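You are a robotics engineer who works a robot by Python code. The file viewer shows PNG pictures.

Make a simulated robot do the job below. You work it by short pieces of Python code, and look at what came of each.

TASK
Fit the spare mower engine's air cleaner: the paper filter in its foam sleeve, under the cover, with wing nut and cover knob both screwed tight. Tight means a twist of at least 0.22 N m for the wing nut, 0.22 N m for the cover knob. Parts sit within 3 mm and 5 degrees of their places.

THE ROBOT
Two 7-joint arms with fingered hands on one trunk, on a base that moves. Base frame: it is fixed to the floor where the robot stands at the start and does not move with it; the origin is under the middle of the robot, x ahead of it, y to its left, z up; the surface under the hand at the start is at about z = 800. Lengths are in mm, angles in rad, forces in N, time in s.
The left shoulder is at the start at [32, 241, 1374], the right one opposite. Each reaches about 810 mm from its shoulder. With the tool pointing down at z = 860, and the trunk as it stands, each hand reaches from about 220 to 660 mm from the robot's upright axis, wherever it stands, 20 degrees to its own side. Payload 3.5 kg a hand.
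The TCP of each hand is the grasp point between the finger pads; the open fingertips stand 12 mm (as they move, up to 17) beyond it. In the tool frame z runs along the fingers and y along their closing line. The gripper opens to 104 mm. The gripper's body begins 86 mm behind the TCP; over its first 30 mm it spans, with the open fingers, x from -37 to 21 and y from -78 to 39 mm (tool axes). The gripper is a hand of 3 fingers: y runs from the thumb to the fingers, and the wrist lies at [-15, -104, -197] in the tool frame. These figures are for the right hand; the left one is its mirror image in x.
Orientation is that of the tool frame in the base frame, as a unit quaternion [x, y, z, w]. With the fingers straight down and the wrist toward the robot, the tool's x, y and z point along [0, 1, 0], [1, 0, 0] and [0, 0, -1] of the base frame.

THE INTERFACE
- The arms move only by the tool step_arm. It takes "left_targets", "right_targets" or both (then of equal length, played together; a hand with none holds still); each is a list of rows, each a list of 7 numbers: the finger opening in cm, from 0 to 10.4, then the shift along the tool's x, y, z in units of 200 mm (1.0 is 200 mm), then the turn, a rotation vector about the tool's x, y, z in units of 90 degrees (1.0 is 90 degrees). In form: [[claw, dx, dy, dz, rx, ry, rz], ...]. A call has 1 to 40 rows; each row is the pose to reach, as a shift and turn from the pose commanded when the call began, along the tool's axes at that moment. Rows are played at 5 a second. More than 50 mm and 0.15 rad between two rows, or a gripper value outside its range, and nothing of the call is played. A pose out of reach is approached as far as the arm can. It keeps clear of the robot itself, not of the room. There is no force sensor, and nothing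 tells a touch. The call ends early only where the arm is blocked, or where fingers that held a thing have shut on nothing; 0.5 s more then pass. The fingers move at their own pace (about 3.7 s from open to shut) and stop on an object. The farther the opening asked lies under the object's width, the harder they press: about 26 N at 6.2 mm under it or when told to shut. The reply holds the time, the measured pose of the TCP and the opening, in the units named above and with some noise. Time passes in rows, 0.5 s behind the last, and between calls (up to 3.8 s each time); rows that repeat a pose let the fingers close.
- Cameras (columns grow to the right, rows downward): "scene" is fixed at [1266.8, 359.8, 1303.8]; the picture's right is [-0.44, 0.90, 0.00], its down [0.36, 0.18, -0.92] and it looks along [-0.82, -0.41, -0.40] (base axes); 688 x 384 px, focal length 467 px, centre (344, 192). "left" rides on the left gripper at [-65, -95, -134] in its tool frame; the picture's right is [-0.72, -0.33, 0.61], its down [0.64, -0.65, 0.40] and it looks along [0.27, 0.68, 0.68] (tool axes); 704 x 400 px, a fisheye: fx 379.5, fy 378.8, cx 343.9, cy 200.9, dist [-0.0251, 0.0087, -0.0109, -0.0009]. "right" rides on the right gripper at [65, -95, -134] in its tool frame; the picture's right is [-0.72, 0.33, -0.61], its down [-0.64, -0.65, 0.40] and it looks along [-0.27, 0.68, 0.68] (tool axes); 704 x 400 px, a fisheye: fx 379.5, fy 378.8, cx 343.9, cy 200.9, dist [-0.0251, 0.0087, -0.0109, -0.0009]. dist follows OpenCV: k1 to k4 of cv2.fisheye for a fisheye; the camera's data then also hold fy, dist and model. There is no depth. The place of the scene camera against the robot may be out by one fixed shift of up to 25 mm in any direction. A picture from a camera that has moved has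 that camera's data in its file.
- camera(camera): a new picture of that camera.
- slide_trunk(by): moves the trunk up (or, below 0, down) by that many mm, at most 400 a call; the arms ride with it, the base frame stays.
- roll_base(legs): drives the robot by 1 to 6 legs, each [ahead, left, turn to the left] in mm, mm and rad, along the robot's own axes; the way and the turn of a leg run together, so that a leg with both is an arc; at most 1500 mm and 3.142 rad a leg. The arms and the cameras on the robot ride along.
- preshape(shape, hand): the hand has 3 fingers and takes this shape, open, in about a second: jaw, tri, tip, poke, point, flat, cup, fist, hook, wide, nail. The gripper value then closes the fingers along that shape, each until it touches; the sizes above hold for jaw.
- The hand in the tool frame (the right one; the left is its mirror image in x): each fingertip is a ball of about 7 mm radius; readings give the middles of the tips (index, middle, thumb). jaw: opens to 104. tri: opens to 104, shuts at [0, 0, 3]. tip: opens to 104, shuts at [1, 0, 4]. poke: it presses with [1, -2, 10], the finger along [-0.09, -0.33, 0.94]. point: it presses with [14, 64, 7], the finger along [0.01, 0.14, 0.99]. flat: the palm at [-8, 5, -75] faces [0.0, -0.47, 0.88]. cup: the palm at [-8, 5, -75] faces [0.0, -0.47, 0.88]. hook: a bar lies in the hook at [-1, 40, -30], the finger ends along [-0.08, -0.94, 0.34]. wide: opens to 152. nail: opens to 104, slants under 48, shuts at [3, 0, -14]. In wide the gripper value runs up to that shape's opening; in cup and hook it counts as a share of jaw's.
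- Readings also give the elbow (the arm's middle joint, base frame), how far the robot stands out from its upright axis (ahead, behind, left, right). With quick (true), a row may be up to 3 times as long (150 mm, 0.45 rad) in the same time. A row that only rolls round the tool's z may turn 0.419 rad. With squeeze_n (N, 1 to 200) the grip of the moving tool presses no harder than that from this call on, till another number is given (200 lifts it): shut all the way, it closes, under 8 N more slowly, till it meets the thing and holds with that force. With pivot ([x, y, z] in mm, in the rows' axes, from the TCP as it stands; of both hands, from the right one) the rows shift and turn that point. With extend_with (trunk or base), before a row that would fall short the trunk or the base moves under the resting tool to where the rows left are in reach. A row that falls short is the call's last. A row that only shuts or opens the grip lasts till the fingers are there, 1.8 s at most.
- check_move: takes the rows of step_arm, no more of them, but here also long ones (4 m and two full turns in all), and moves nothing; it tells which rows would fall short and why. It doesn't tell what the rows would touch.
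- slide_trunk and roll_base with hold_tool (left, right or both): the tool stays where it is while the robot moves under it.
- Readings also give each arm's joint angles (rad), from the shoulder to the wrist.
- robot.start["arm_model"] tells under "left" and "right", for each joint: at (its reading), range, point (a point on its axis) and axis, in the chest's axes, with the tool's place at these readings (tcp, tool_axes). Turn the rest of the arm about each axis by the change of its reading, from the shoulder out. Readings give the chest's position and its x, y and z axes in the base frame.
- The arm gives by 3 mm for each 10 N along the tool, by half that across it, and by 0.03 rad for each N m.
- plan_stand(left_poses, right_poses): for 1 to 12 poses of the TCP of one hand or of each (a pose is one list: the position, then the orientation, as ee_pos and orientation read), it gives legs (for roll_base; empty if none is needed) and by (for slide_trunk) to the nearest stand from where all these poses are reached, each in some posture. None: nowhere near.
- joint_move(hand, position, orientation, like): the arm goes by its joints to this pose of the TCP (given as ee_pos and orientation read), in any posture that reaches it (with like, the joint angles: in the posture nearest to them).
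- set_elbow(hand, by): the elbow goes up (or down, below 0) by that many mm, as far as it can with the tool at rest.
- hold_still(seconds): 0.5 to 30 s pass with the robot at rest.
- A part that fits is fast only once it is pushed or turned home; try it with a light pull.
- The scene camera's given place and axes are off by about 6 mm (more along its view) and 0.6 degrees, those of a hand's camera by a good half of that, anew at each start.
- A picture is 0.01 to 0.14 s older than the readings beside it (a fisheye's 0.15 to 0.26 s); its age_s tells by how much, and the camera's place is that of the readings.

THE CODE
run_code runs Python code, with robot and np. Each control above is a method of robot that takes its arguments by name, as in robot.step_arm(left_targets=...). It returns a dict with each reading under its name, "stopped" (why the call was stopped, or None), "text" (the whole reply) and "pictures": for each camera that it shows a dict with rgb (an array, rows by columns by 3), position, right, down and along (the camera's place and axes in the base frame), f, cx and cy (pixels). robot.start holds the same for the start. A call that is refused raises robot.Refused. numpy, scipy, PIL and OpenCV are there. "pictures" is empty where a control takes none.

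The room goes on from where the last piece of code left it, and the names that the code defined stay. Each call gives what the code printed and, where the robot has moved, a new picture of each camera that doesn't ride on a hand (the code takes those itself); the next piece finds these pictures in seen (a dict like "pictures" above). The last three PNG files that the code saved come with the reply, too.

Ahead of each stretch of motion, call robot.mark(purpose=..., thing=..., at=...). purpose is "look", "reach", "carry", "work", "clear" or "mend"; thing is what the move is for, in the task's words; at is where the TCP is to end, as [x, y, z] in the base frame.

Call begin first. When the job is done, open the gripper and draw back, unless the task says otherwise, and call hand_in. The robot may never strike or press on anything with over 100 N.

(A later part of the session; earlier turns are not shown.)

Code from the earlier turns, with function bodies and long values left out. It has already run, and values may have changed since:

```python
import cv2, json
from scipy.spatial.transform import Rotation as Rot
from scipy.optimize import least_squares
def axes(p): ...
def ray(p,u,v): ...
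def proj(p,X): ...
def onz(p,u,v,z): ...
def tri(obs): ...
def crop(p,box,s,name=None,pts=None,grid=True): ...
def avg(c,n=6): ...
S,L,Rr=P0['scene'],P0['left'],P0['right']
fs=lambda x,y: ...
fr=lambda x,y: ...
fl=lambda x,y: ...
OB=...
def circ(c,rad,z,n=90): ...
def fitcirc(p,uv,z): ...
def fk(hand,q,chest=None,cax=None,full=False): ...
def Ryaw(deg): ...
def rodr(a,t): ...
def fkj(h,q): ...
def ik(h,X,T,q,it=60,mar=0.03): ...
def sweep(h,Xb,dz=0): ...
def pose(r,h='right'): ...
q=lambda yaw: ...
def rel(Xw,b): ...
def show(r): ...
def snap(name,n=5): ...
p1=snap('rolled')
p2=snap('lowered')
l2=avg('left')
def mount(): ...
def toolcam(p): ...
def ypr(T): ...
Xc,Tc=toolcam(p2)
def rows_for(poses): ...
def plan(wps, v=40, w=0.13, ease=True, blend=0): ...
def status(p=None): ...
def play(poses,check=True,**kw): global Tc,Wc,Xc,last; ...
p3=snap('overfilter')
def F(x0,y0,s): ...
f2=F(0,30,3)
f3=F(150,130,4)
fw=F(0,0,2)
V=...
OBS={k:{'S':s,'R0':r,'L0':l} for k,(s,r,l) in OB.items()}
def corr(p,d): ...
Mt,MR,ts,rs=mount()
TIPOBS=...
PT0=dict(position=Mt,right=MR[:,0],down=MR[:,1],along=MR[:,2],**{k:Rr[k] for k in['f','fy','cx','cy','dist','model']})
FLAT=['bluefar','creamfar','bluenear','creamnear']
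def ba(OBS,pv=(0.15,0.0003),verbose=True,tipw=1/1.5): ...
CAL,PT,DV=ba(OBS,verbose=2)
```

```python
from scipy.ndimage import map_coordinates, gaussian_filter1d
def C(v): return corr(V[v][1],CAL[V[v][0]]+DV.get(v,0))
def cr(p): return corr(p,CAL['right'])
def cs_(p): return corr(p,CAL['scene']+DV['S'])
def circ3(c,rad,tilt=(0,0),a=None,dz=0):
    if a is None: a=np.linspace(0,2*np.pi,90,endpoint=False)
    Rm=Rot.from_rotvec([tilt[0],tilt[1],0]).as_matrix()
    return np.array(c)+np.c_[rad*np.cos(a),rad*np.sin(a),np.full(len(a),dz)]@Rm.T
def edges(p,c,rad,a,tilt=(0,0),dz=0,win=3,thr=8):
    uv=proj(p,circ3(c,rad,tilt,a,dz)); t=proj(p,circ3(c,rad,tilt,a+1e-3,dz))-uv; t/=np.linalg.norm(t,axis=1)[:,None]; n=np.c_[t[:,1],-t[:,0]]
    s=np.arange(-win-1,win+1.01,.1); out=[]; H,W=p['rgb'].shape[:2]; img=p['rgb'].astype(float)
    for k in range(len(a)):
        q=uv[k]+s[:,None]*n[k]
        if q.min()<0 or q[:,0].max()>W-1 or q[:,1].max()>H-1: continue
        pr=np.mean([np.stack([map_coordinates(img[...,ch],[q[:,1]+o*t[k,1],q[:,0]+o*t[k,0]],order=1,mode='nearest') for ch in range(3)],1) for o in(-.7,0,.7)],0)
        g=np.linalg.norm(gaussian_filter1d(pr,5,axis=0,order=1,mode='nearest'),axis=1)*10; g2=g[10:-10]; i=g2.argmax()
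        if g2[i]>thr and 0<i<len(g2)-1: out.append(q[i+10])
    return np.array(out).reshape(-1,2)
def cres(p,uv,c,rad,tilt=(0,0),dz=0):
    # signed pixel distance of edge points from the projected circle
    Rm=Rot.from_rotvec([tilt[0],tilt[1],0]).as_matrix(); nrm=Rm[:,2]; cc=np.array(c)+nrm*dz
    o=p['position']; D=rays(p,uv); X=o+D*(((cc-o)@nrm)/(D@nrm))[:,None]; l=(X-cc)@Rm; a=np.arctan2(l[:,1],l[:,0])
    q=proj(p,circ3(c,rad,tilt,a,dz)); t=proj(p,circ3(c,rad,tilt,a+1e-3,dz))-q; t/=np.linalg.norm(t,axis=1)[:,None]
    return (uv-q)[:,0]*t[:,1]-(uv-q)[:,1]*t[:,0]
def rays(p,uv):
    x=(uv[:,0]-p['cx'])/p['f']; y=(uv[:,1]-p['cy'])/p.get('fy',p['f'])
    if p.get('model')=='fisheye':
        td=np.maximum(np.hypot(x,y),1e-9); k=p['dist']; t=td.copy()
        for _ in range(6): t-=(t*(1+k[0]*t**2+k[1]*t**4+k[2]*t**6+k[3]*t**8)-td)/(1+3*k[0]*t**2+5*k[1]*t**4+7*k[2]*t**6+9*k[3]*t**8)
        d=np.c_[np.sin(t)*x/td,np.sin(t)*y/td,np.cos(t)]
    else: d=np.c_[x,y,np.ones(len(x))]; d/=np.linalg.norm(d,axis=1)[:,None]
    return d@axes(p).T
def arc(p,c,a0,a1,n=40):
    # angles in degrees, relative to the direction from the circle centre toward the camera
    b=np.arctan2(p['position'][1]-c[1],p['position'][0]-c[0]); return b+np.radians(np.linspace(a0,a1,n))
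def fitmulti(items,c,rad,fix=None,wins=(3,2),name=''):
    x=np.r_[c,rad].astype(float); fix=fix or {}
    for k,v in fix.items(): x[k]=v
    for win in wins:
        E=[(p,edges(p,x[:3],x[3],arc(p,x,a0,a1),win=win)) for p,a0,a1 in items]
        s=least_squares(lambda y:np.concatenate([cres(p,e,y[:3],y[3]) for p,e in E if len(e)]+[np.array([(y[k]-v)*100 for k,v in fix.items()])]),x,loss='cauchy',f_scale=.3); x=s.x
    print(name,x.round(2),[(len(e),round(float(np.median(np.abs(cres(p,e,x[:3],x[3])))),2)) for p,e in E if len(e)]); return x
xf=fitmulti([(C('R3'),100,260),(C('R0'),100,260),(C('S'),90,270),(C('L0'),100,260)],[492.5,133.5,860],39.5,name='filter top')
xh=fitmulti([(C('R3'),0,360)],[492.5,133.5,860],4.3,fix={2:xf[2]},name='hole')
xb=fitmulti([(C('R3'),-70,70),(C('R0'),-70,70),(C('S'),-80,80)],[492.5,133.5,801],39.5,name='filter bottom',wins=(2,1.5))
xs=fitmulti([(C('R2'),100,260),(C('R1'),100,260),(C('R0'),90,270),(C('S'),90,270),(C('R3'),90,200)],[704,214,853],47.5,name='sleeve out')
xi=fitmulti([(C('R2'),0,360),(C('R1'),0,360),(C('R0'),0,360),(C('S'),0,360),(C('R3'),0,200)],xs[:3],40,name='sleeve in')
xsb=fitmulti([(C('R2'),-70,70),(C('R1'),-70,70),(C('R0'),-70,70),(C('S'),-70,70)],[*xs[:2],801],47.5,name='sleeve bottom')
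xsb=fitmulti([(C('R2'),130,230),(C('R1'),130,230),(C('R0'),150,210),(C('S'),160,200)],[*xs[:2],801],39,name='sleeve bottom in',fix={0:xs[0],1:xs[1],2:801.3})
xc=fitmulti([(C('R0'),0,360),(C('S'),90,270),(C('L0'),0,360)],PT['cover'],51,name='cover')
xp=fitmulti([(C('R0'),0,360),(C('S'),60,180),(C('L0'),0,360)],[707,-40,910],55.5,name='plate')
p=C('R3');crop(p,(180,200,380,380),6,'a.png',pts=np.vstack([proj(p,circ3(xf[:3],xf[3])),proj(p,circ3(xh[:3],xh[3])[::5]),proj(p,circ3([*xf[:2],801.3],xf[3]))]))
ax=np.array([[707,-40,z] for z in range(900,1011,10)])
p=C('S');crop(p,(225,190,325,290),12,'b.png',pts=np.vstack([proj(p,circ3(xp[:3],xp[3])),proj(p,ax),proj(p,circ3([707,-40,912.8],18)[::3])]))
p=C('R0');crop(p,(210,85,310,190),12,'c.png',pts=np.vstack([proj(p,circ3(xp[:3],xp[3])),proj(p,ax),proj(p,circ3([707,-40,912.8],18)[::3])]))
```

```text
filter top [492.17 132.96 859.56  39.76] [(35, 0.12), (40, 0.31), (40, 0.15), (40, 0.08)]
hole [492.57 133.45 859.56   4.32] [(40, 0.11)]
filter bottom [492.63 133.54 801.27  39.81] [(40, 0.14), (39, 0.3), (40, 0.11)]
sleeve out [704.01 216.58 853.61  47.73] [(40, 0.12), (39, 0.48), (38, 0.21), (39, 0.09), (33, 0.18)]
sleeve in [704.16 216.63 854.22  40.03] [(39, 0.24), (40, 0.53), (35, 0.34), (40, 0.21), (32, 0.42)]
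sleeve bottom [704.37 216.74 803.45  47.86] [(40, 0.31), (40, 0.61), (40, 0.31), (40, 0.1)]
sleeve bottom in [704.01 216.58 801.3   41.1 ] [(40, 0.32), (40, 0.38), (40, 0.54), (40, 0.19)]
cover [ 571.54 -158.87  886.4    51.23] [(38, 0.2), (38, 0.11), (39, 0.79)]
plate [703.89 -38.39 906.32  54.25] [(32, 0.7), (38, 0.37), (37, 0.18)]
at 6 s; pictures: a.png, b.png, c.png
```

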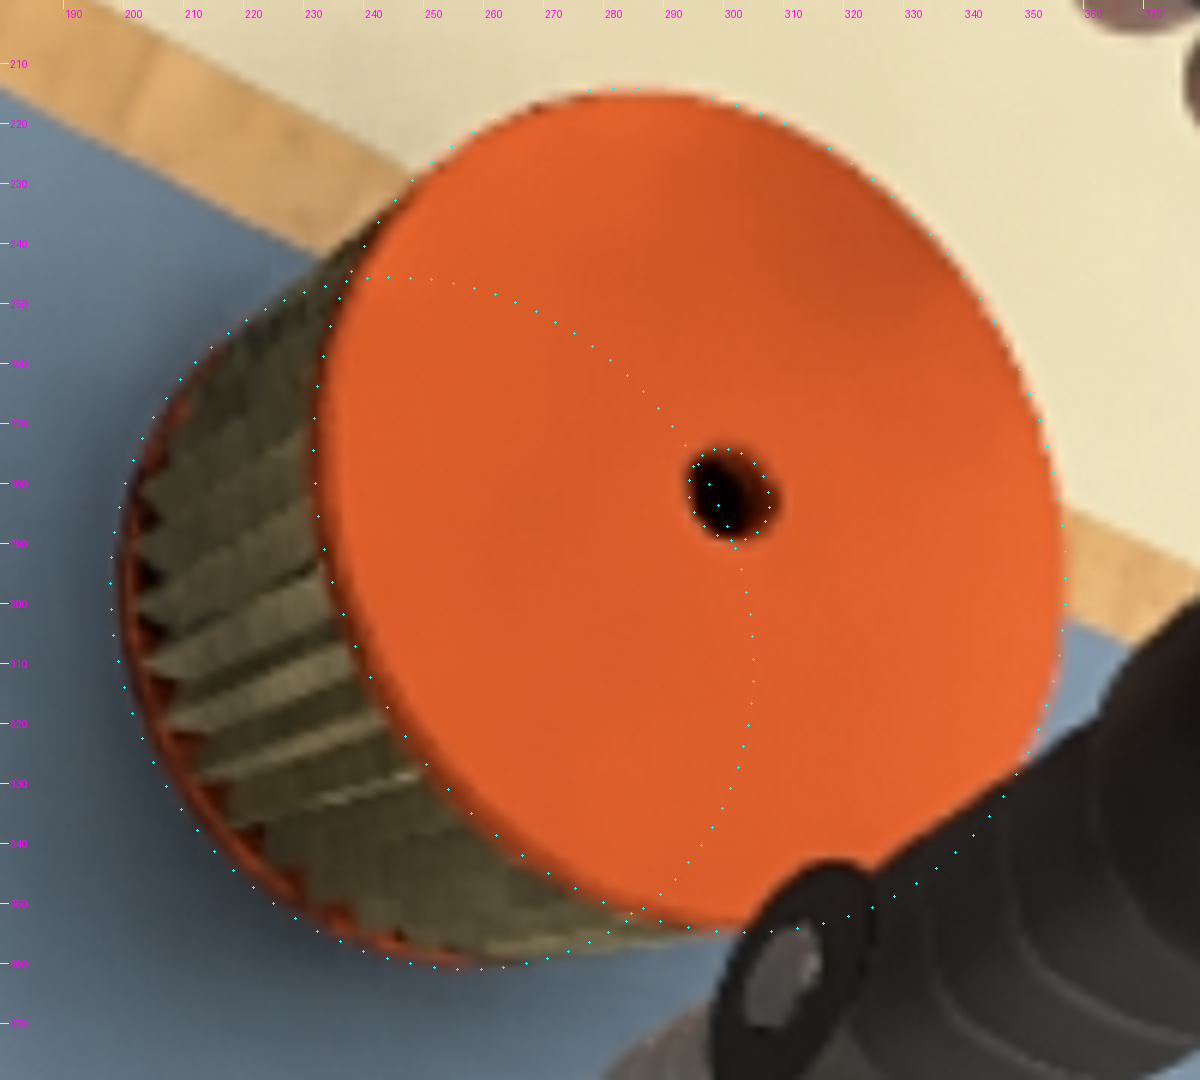

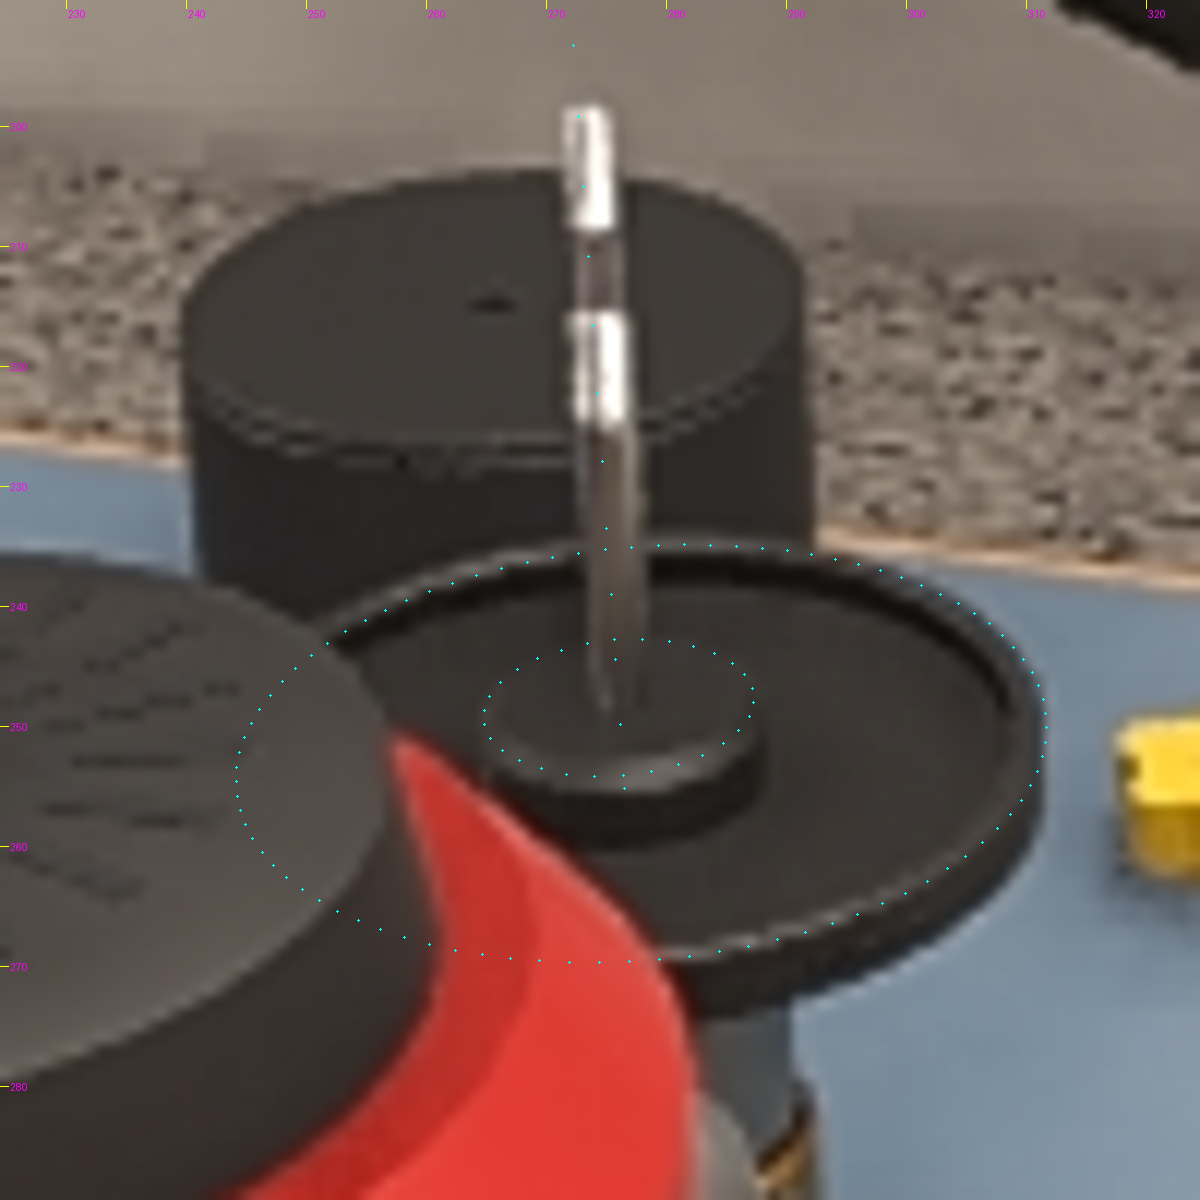

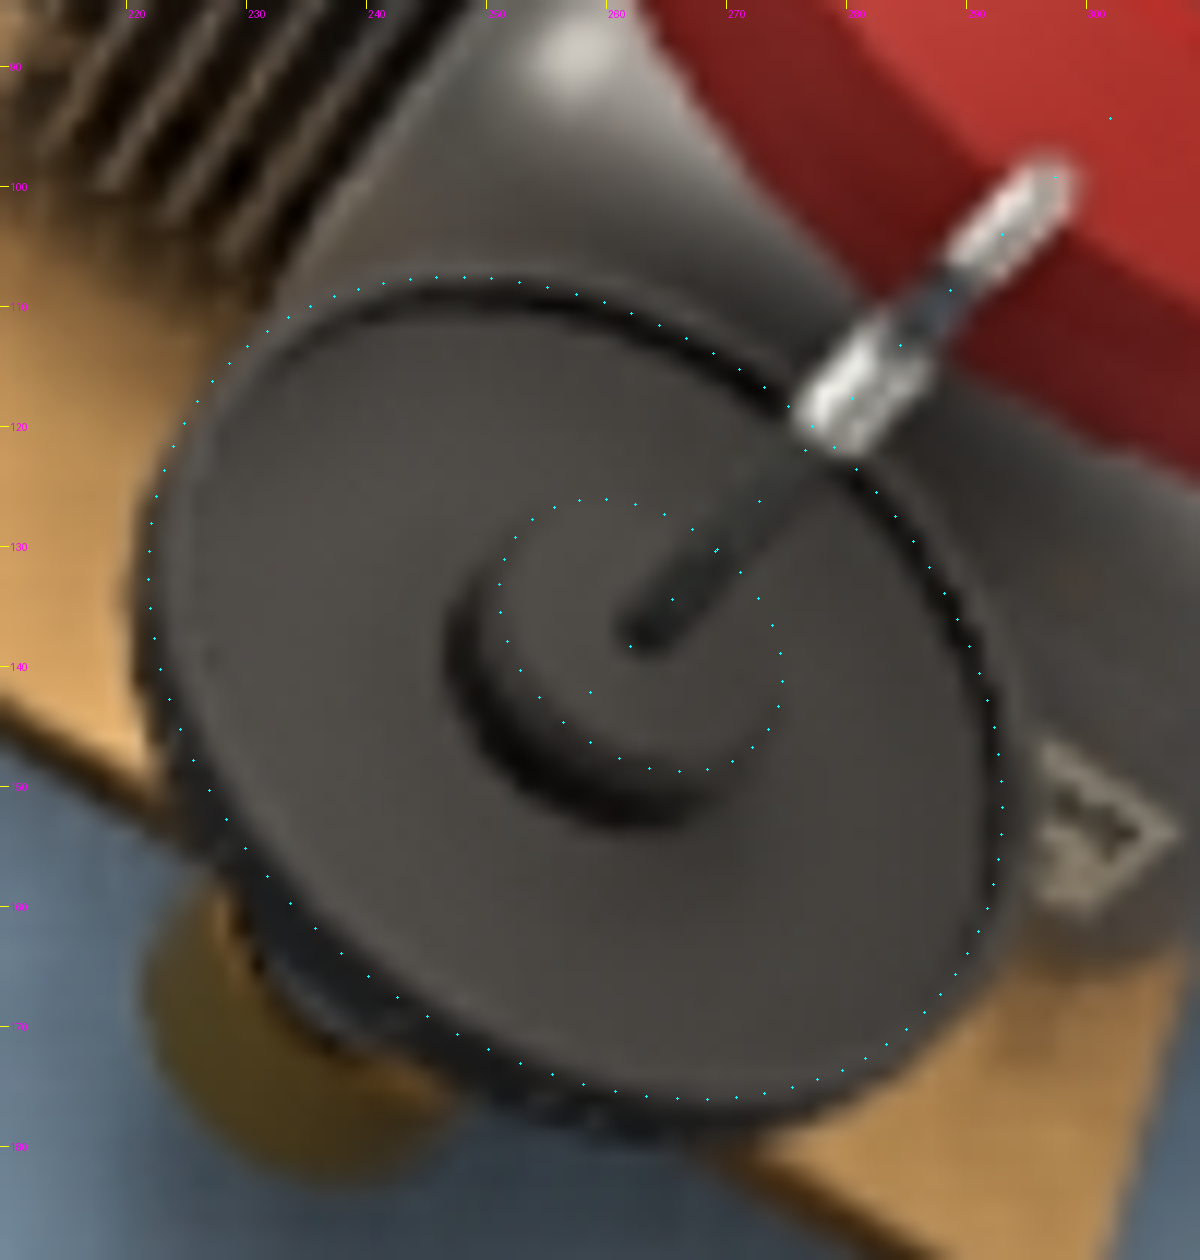

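```python
status(p3)
off=toolcam(p3)[0]-Xc; print(off)
tgt=np.array([491.5,133.1,845])
robot.mark(purpose='reach',thing='paper filter',at=tgt.tolist())
ps=plan([(tgt-off,Ryaw(90),104)],v=20)
ps+=[(ps[-1][0],ps[-1][1],0)]
play(ps,squeeze_n=12)
p4=snap('gripfilter'); status(p4); s4=avg('scene')
p=cr(p4); crop(p,(180,120,500,400),4,'a.png',pts=np.vstack([proj(p,circ3(xf[:3],xf[3])),proj(p,circ3(xh[:3],xh[3])[::5]),proj(p,circ3([*xf[:2],801.3],xf[3]))]))
p=cs_(s4); crop(p,(360,170,480,300),8,'b.png',pts=proj(p,circ3(xf[:3],xf[3])))
```

```text
t 6.2 cmd [498. 130. 895.] [90.  0. -0.] | cam-tool [498.6 129.7 894. ] [ 8.987e+01 -1.100e-01 -7.000e-02] | ee [497.1, 128.6, 895.0] w 103.6 [[5.6, 58.2, 3.2], [-10.6, 59.1, 3.6], [0.6, -57.9, 2.0]] q [0.206, 0.471, -0.749, 2.089, 0.754, -1.262, -0.485]
[ 0.60714004 -0.25706583 -0.9988529 ]
t 9.2 cmd [490.9 133.4 846. ] [90.  0. -0.] | cam-tool [491.7 131.8 846.5] [ 8.976e+01 -7.000e-02 -1.000e-02] | ee [490.4, 132.5, 845.9] w 73.1 [[6.6, 43.8, 4.2], [-11.1, 44.1, 4.5], [-0.1, -43.2, 3.0]] q [0.155, 0.456, -0.789, 1.962, 0.719, -1.127, -0.56]
at 9 s; pictures: scene, a.png, b.png
```

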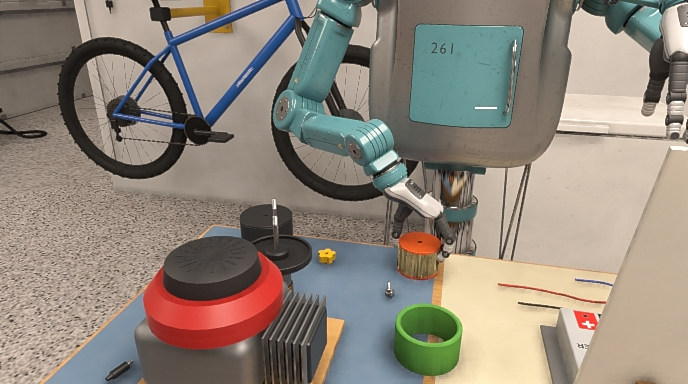

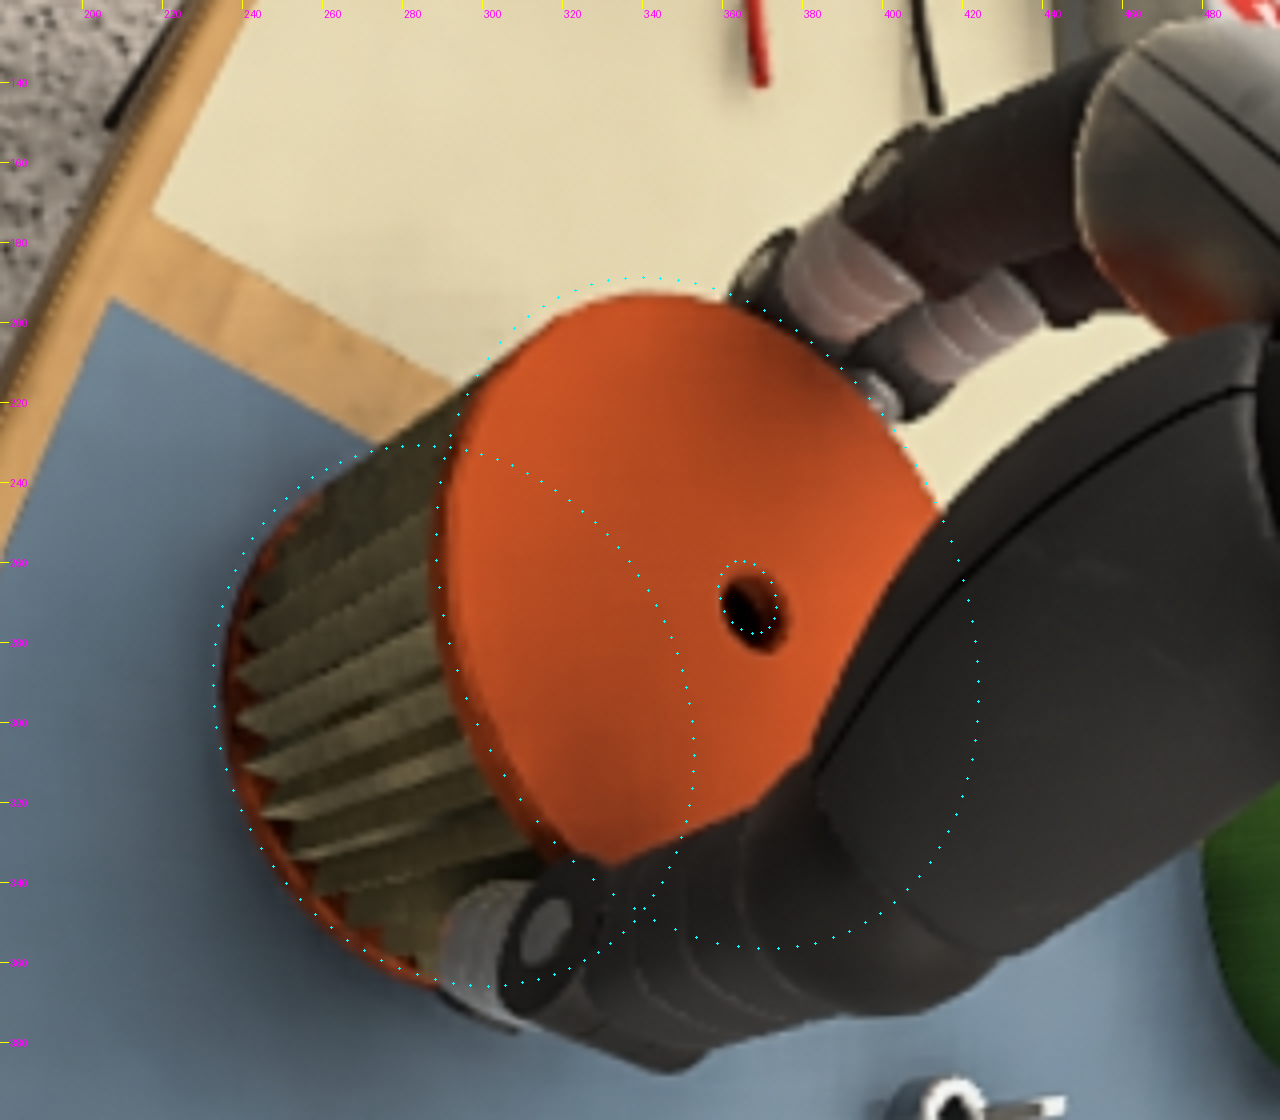

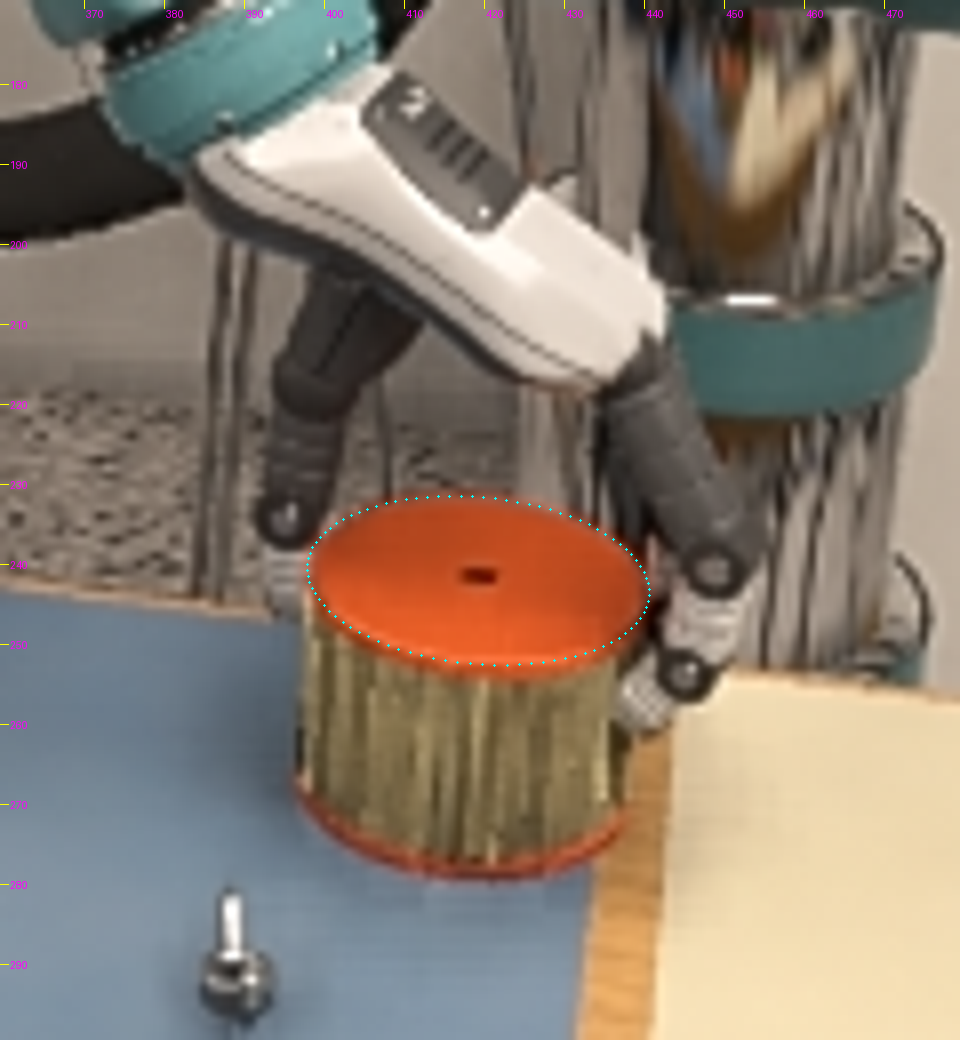

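```python
robot.mark(purpose='carry',thing='paper filter',at=[705.5,-39.8,947])
ps=plan([([495,130,920],Ryaw(90),0),([610,38,1068],Ryaw(90),0),([705.5,-39.8,1058],Ryaw(90),0)],v=38,blend=1.0)
print(np.array([p[0] for p in ps]).round())
play(ps)
p5=snap('filterhover'); status(p5); s5=avg('scene')
ax=np.array([[707,-40,z] for z in range(900,1001,10)])
d=Xc-np.array([490.9,133.4,846.])
p=cr(p5); crop(p,(100,100,500,400),4,'a.png',pts=np.vstack([proj(p,circ3(xf[:3]+d,xf[3])),proj(p,ax),proj(p,circ3([707,-40,912],18)[::3]),proj(p,circ3([707,-40,907],56))]))
p=cs_(s5); crop(p,(210,100,330,290),6,'b.png',pts=np.vstack([proj(p,circ3(xf[:3]+d,xf[3])),proj(p,circ3(xf[:3]+d,xf[3],dz=-58.3)),proj(p,ax)]))
```

```text
[[ 492.  133.  865.]
 [ 496.  130.  901.]
 [ 507.  120.  933.]
 [ 526.  105.  960.]
 [ 547.   89.  986.]
 [ 567.   72. 1013.]
 [ 588.   56. 1039.]
 [ 610.   38. 1059.]
 [ 636.   16. 1065.]
 [ 665.   -7. 1062.]
 [ 694.  -30. 1059.]
 [ 706.  -40. 1058.]]
t 12.0 cmd [ 705.5  -39.8 1058. ] [90.  0. -0.] | cam-tool [ 707.8  -40.1 1060.8] [89.83  0.11  0.  ] | ee [706.2, -38.9, 1060.0] w 72.6 [[6.6, 43.8, 4.2], [-11.1, 44.1, 4.5], [-0.1, -43.2, 3.0]] q [0.73, 0.7, -0.344, 1.644, 1.422, -1.658, -0.864]
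at 12 s; pictures: scene, a.png, b.png
```

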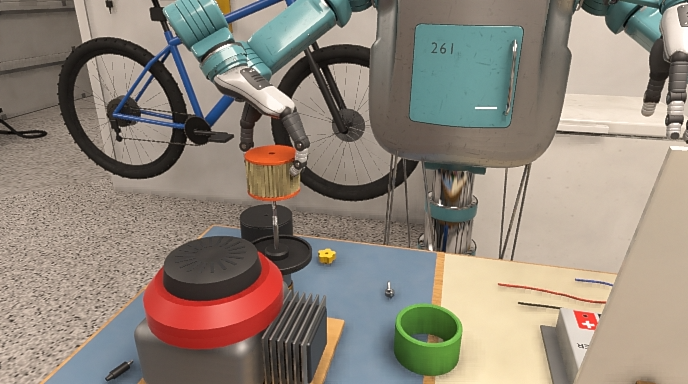

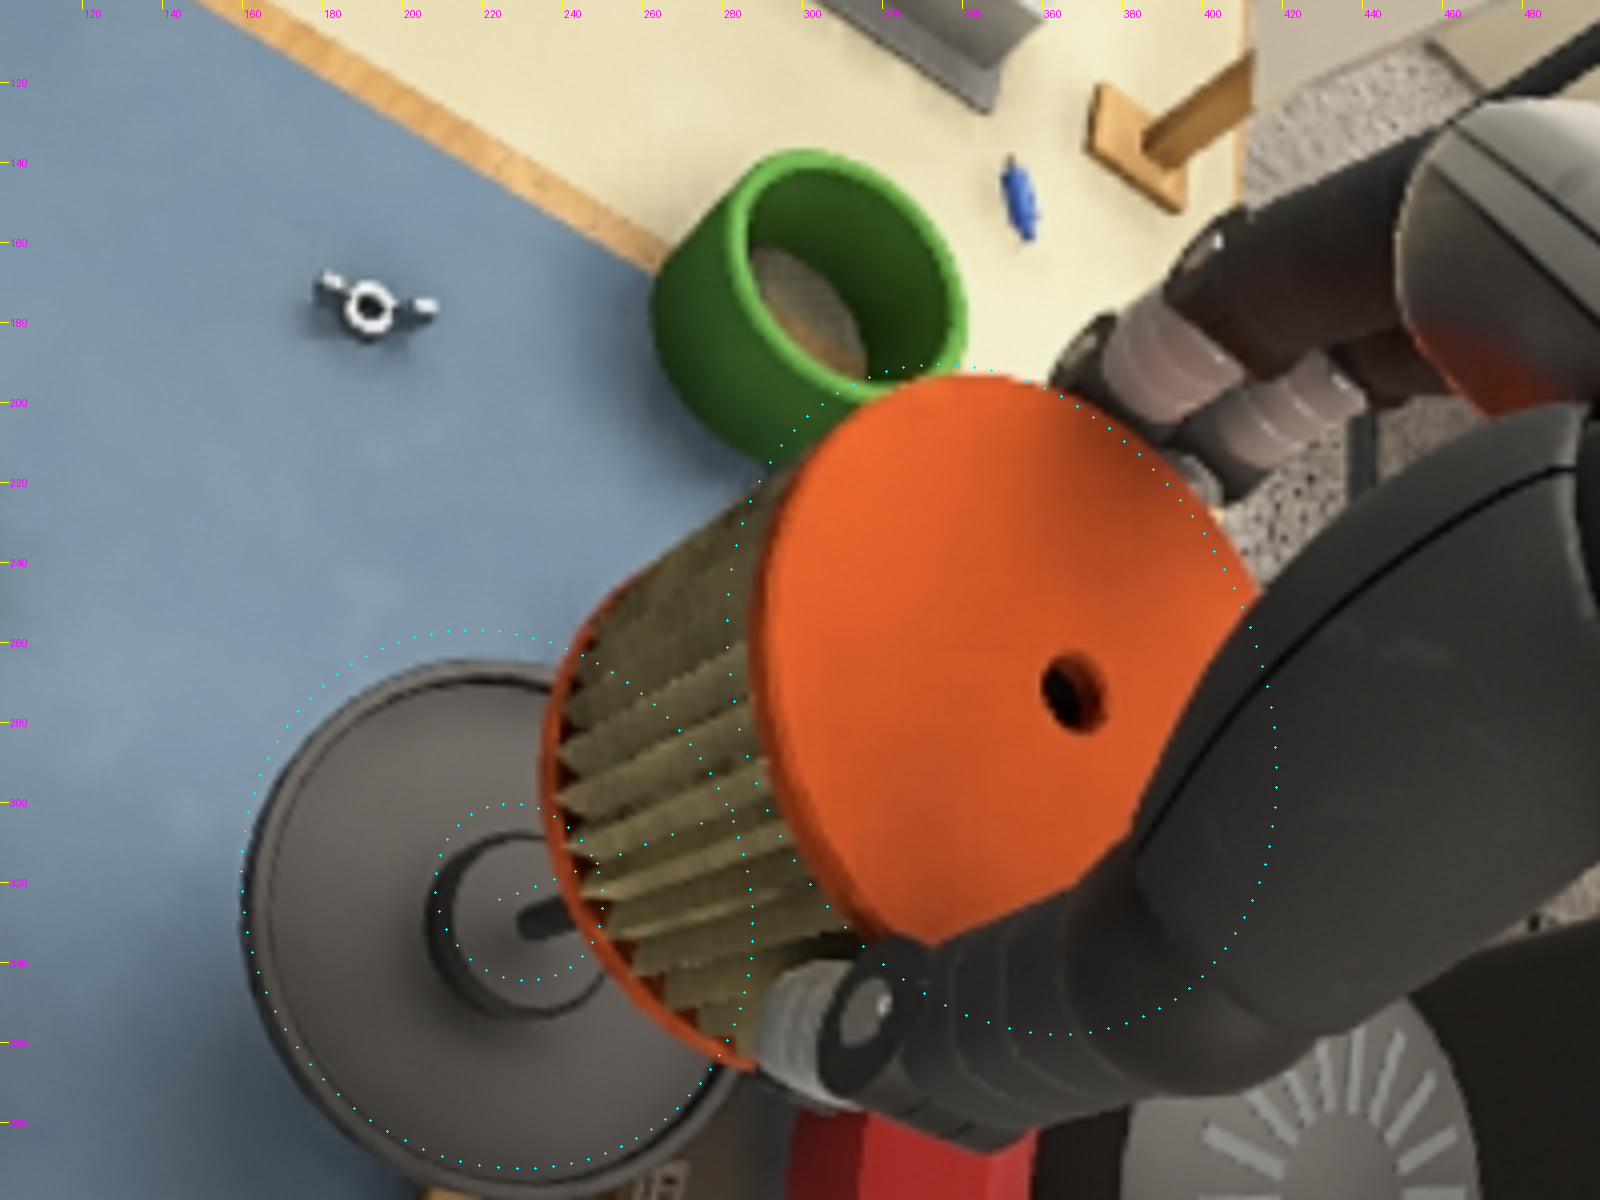

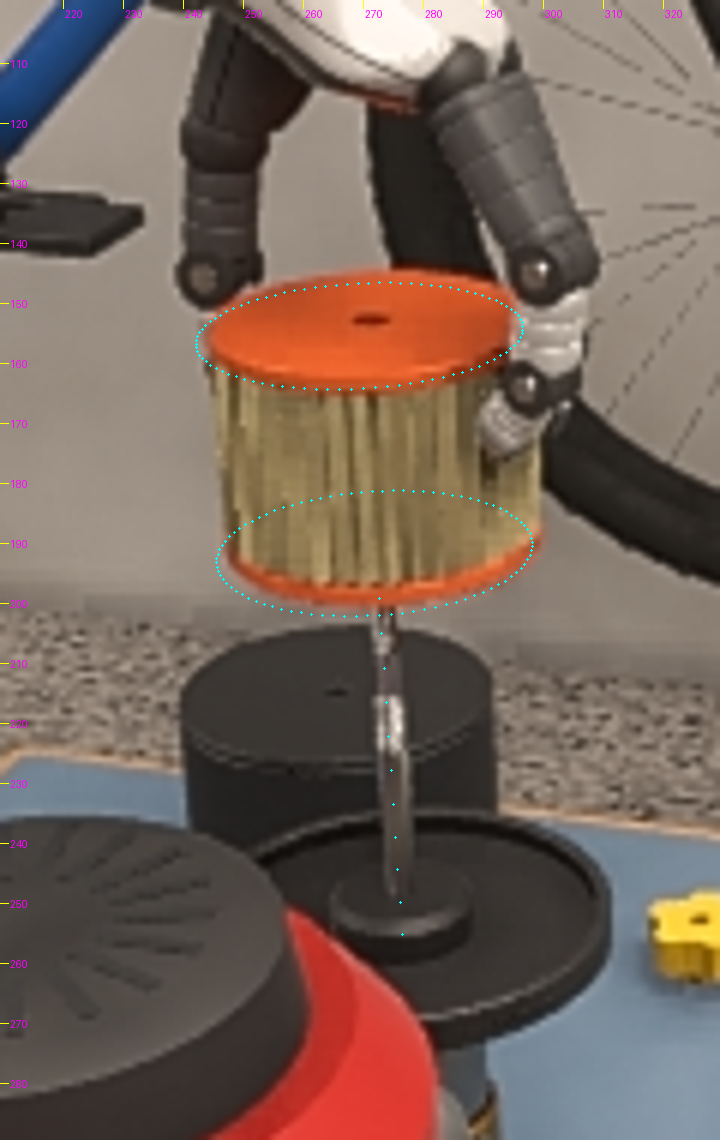

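```python
for i in range(4):
    q_=robot.camera(camera='right')['pictures']['right']; print(q_['position'],q_['along'],q_['age_s'])
p5b=avg('right'); s5b=avg('scene'); status(p5b)
print(p5['position'],p5['along'])
g=lambda p:cv2.cvtColor(p['rgb'],cv2.COLOR_RGB2GRAY).astype(np.float32)
print(cv2.phaseCorrelate(g(p5)[0:400,0:230],g(p5b)[0:400,0:230]))
p=cr(p5b); crop(p,(0,0,704,400),2,'a.png',pts=np.vstack([proj(p,ax),proj(p,circ3([707,-40,912],18)[::3]),proj(p,circ3([707,-40,907],56)),proj(p,np.array(list(PT.values()))),proj(p,circ3(xs[:3],xs[3]))]))
crop(p,(100,0,420,230),5,'b.png',pts=np.vstack([proj(p,np.array(list(PT.values()))),proj(p,circ3(xs[:3],xs[3]))]))
```

```text
[ 642.7 -134.6 1194.7] [ 0.2691  0.6831 -0.679 ] 0.196
[ 642.7 -134.6 1194.7] [ 0.2691  0.6831 -0.679 ] 0.196
[ 642.7 -134.6 1194.7] [ 0.2691  0.6831 -0.679 ] 0.196
[ 642.7 -134.6 1194.7] [ 0.2691  0.6831 -0.679 ] 0.196
t 12.0 cmd [ 705.5  -39.8 1058. ] [90.  0. -0.] | cam-tool [ 707.8  -40.1 1060.8] [89.83  0.11  0.  ] | ee [706.2, -38.9, 1060.0] w 72.6 [[6.6, 43.8, 4.2], [-11.1, 44.1, 4.5], [-0.1, -43.2, 3.0]] q [0.73, 0.7, -0.344, 1.644, 1.422, -1.658, -0.864]
[ 642.7 -134.6 1194.7] [ 0.2691  0.6831 -0.679 ]
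((0.0012376281343904338, 0.0056946396513808395), 1.0004794267416)
at 12 s; pictures: a.png, b.png
```

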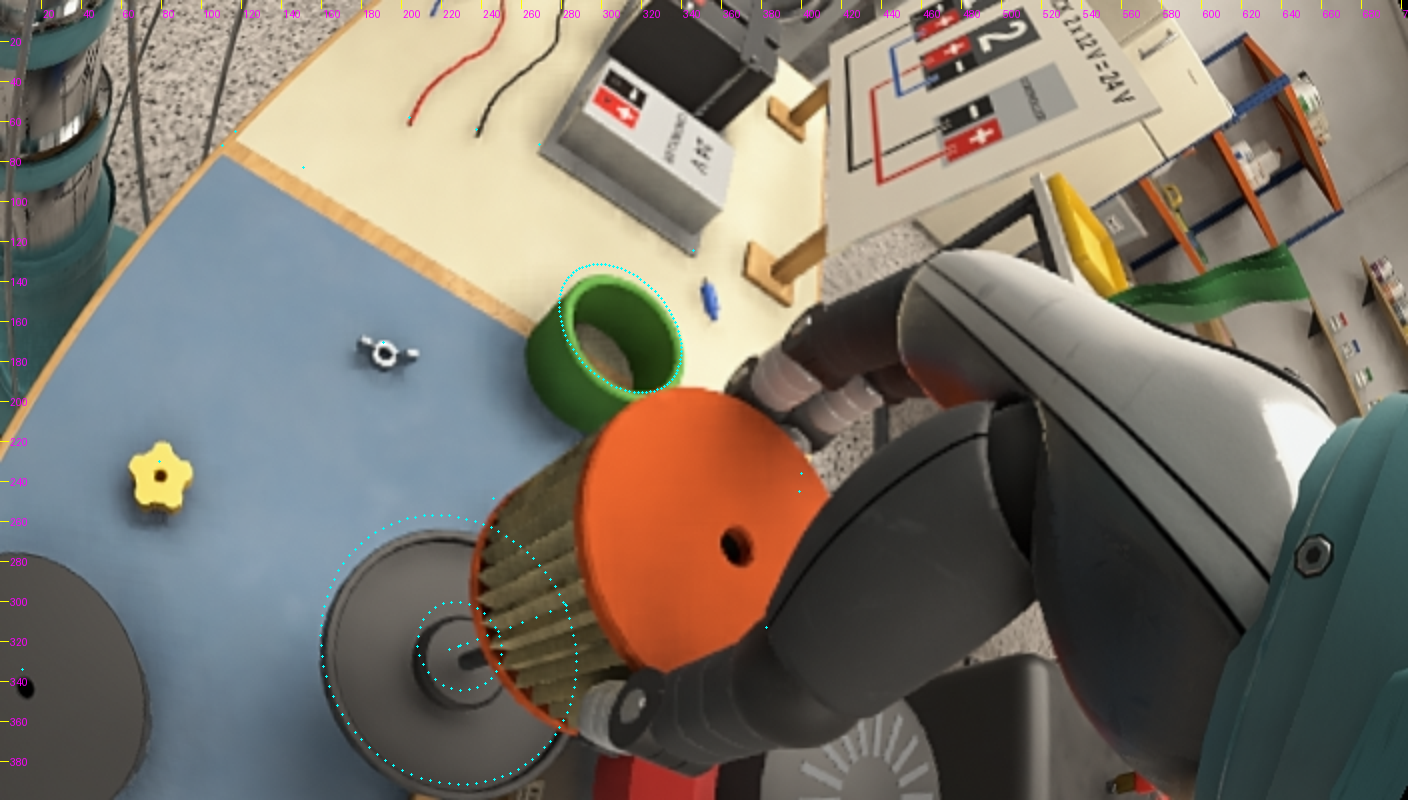

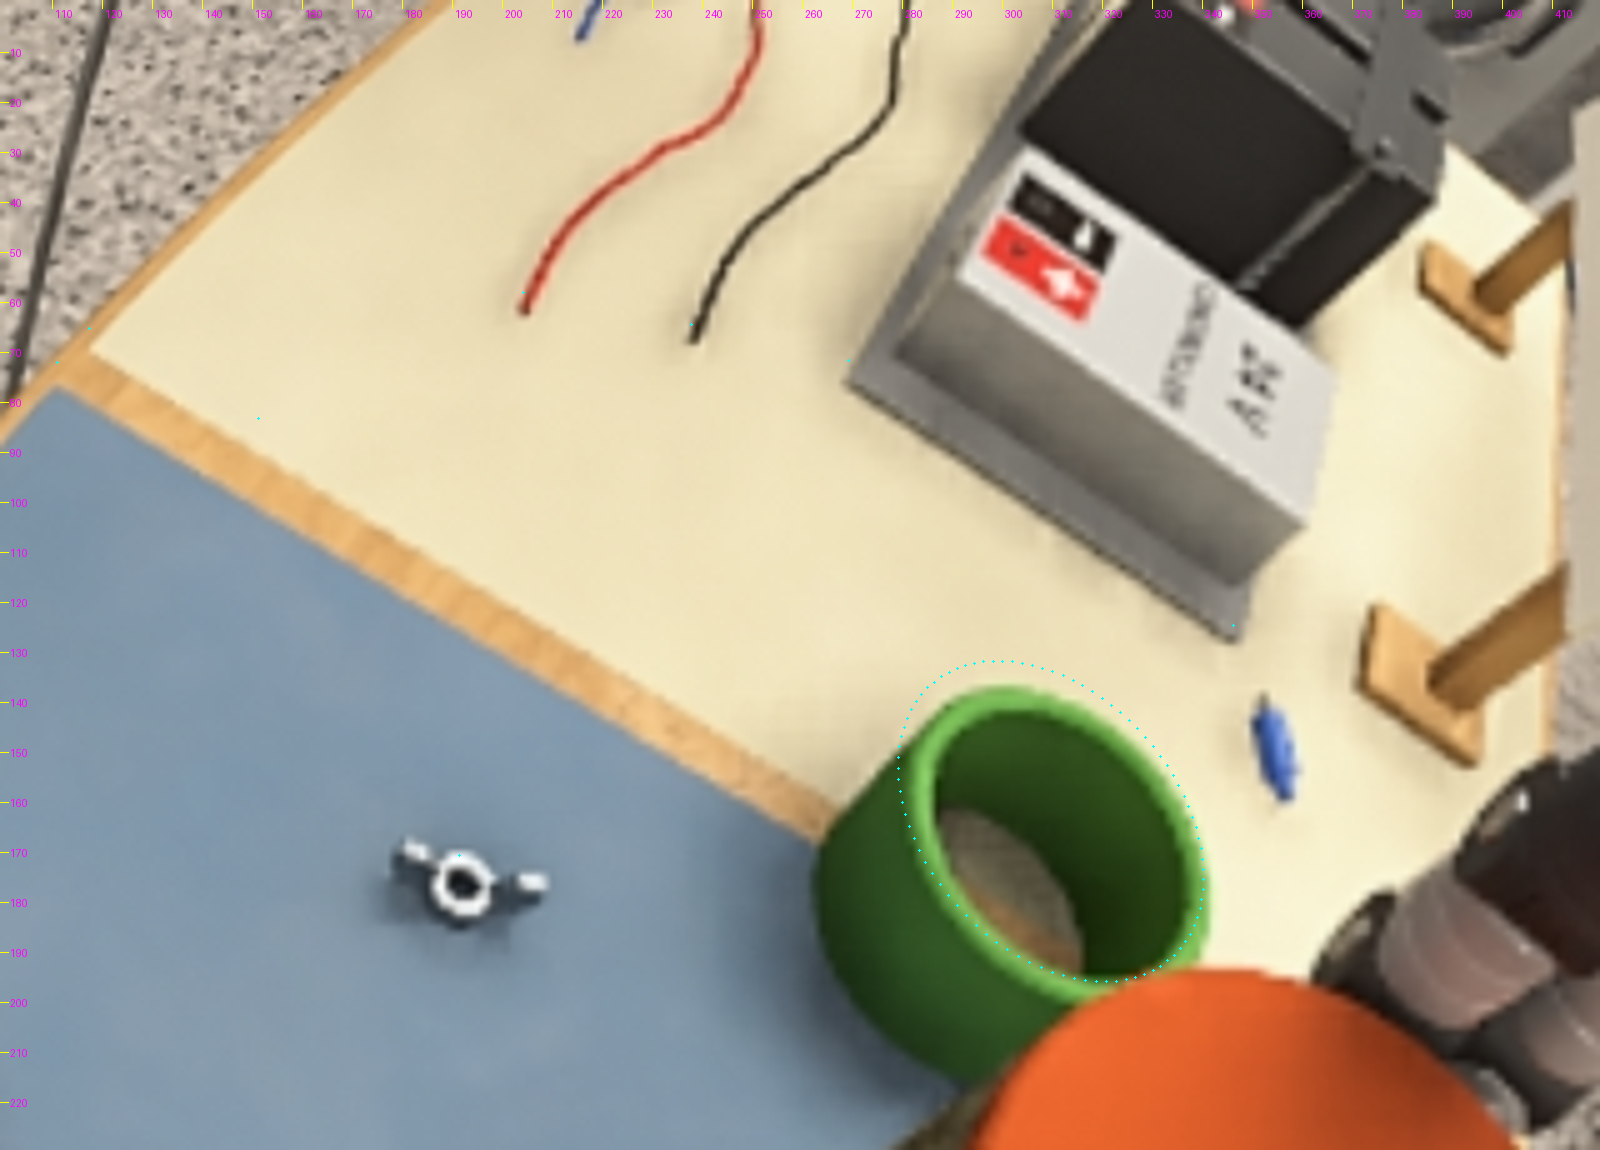

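```python
last=robot.hold_still(seconds=0.5)
p6=snap('filterhover2'); s6=avg('scene'); status(p6)
p=cr(p6); 
crop(p,(100,0,420,230),5,'a.png',pts=np.vstack([proj(p,np.array(list(PT.values()))),proj(p,circ3(xs[:3],xs[3]))]))
crop(p,(0,200,320,400),5,'b.png',pts=np.vstack([proj(p,ax),proj(p,circ3([707,-40,912],18)[::3]),proj(p,circ3([707,-40,907],56)),proj(p,np.array(list(PT.values())))]))
p=cr(p4); crop(p,(180,0,580,400),4,'c.png',pts=np.vstack([proj(p,np.array(list(PT.values()))),proj(p,circ3(xs[:3],xs[3]))]))
```

```text
t 12.5 cmd [ 705.5  -39.8 1058. ] [90.  0. -0.] | cam-tool [ 706.9  -39.8 1060.5] [ 8.973e+01 -7.000e-02 -1.100e-01] | ee [706.0, -38.7, 1060.0] w 72.6 [[6.6, 43.8, 4.2], [-11.1, 44.1, 4.5], [-0.1, -43.2, 3.0]] q [0.728, 0.702, -0.344, 1.649, 1.419, -1.658, -0.86]
at 13 s; pictures: scene, a.png, b.png, c.png
```

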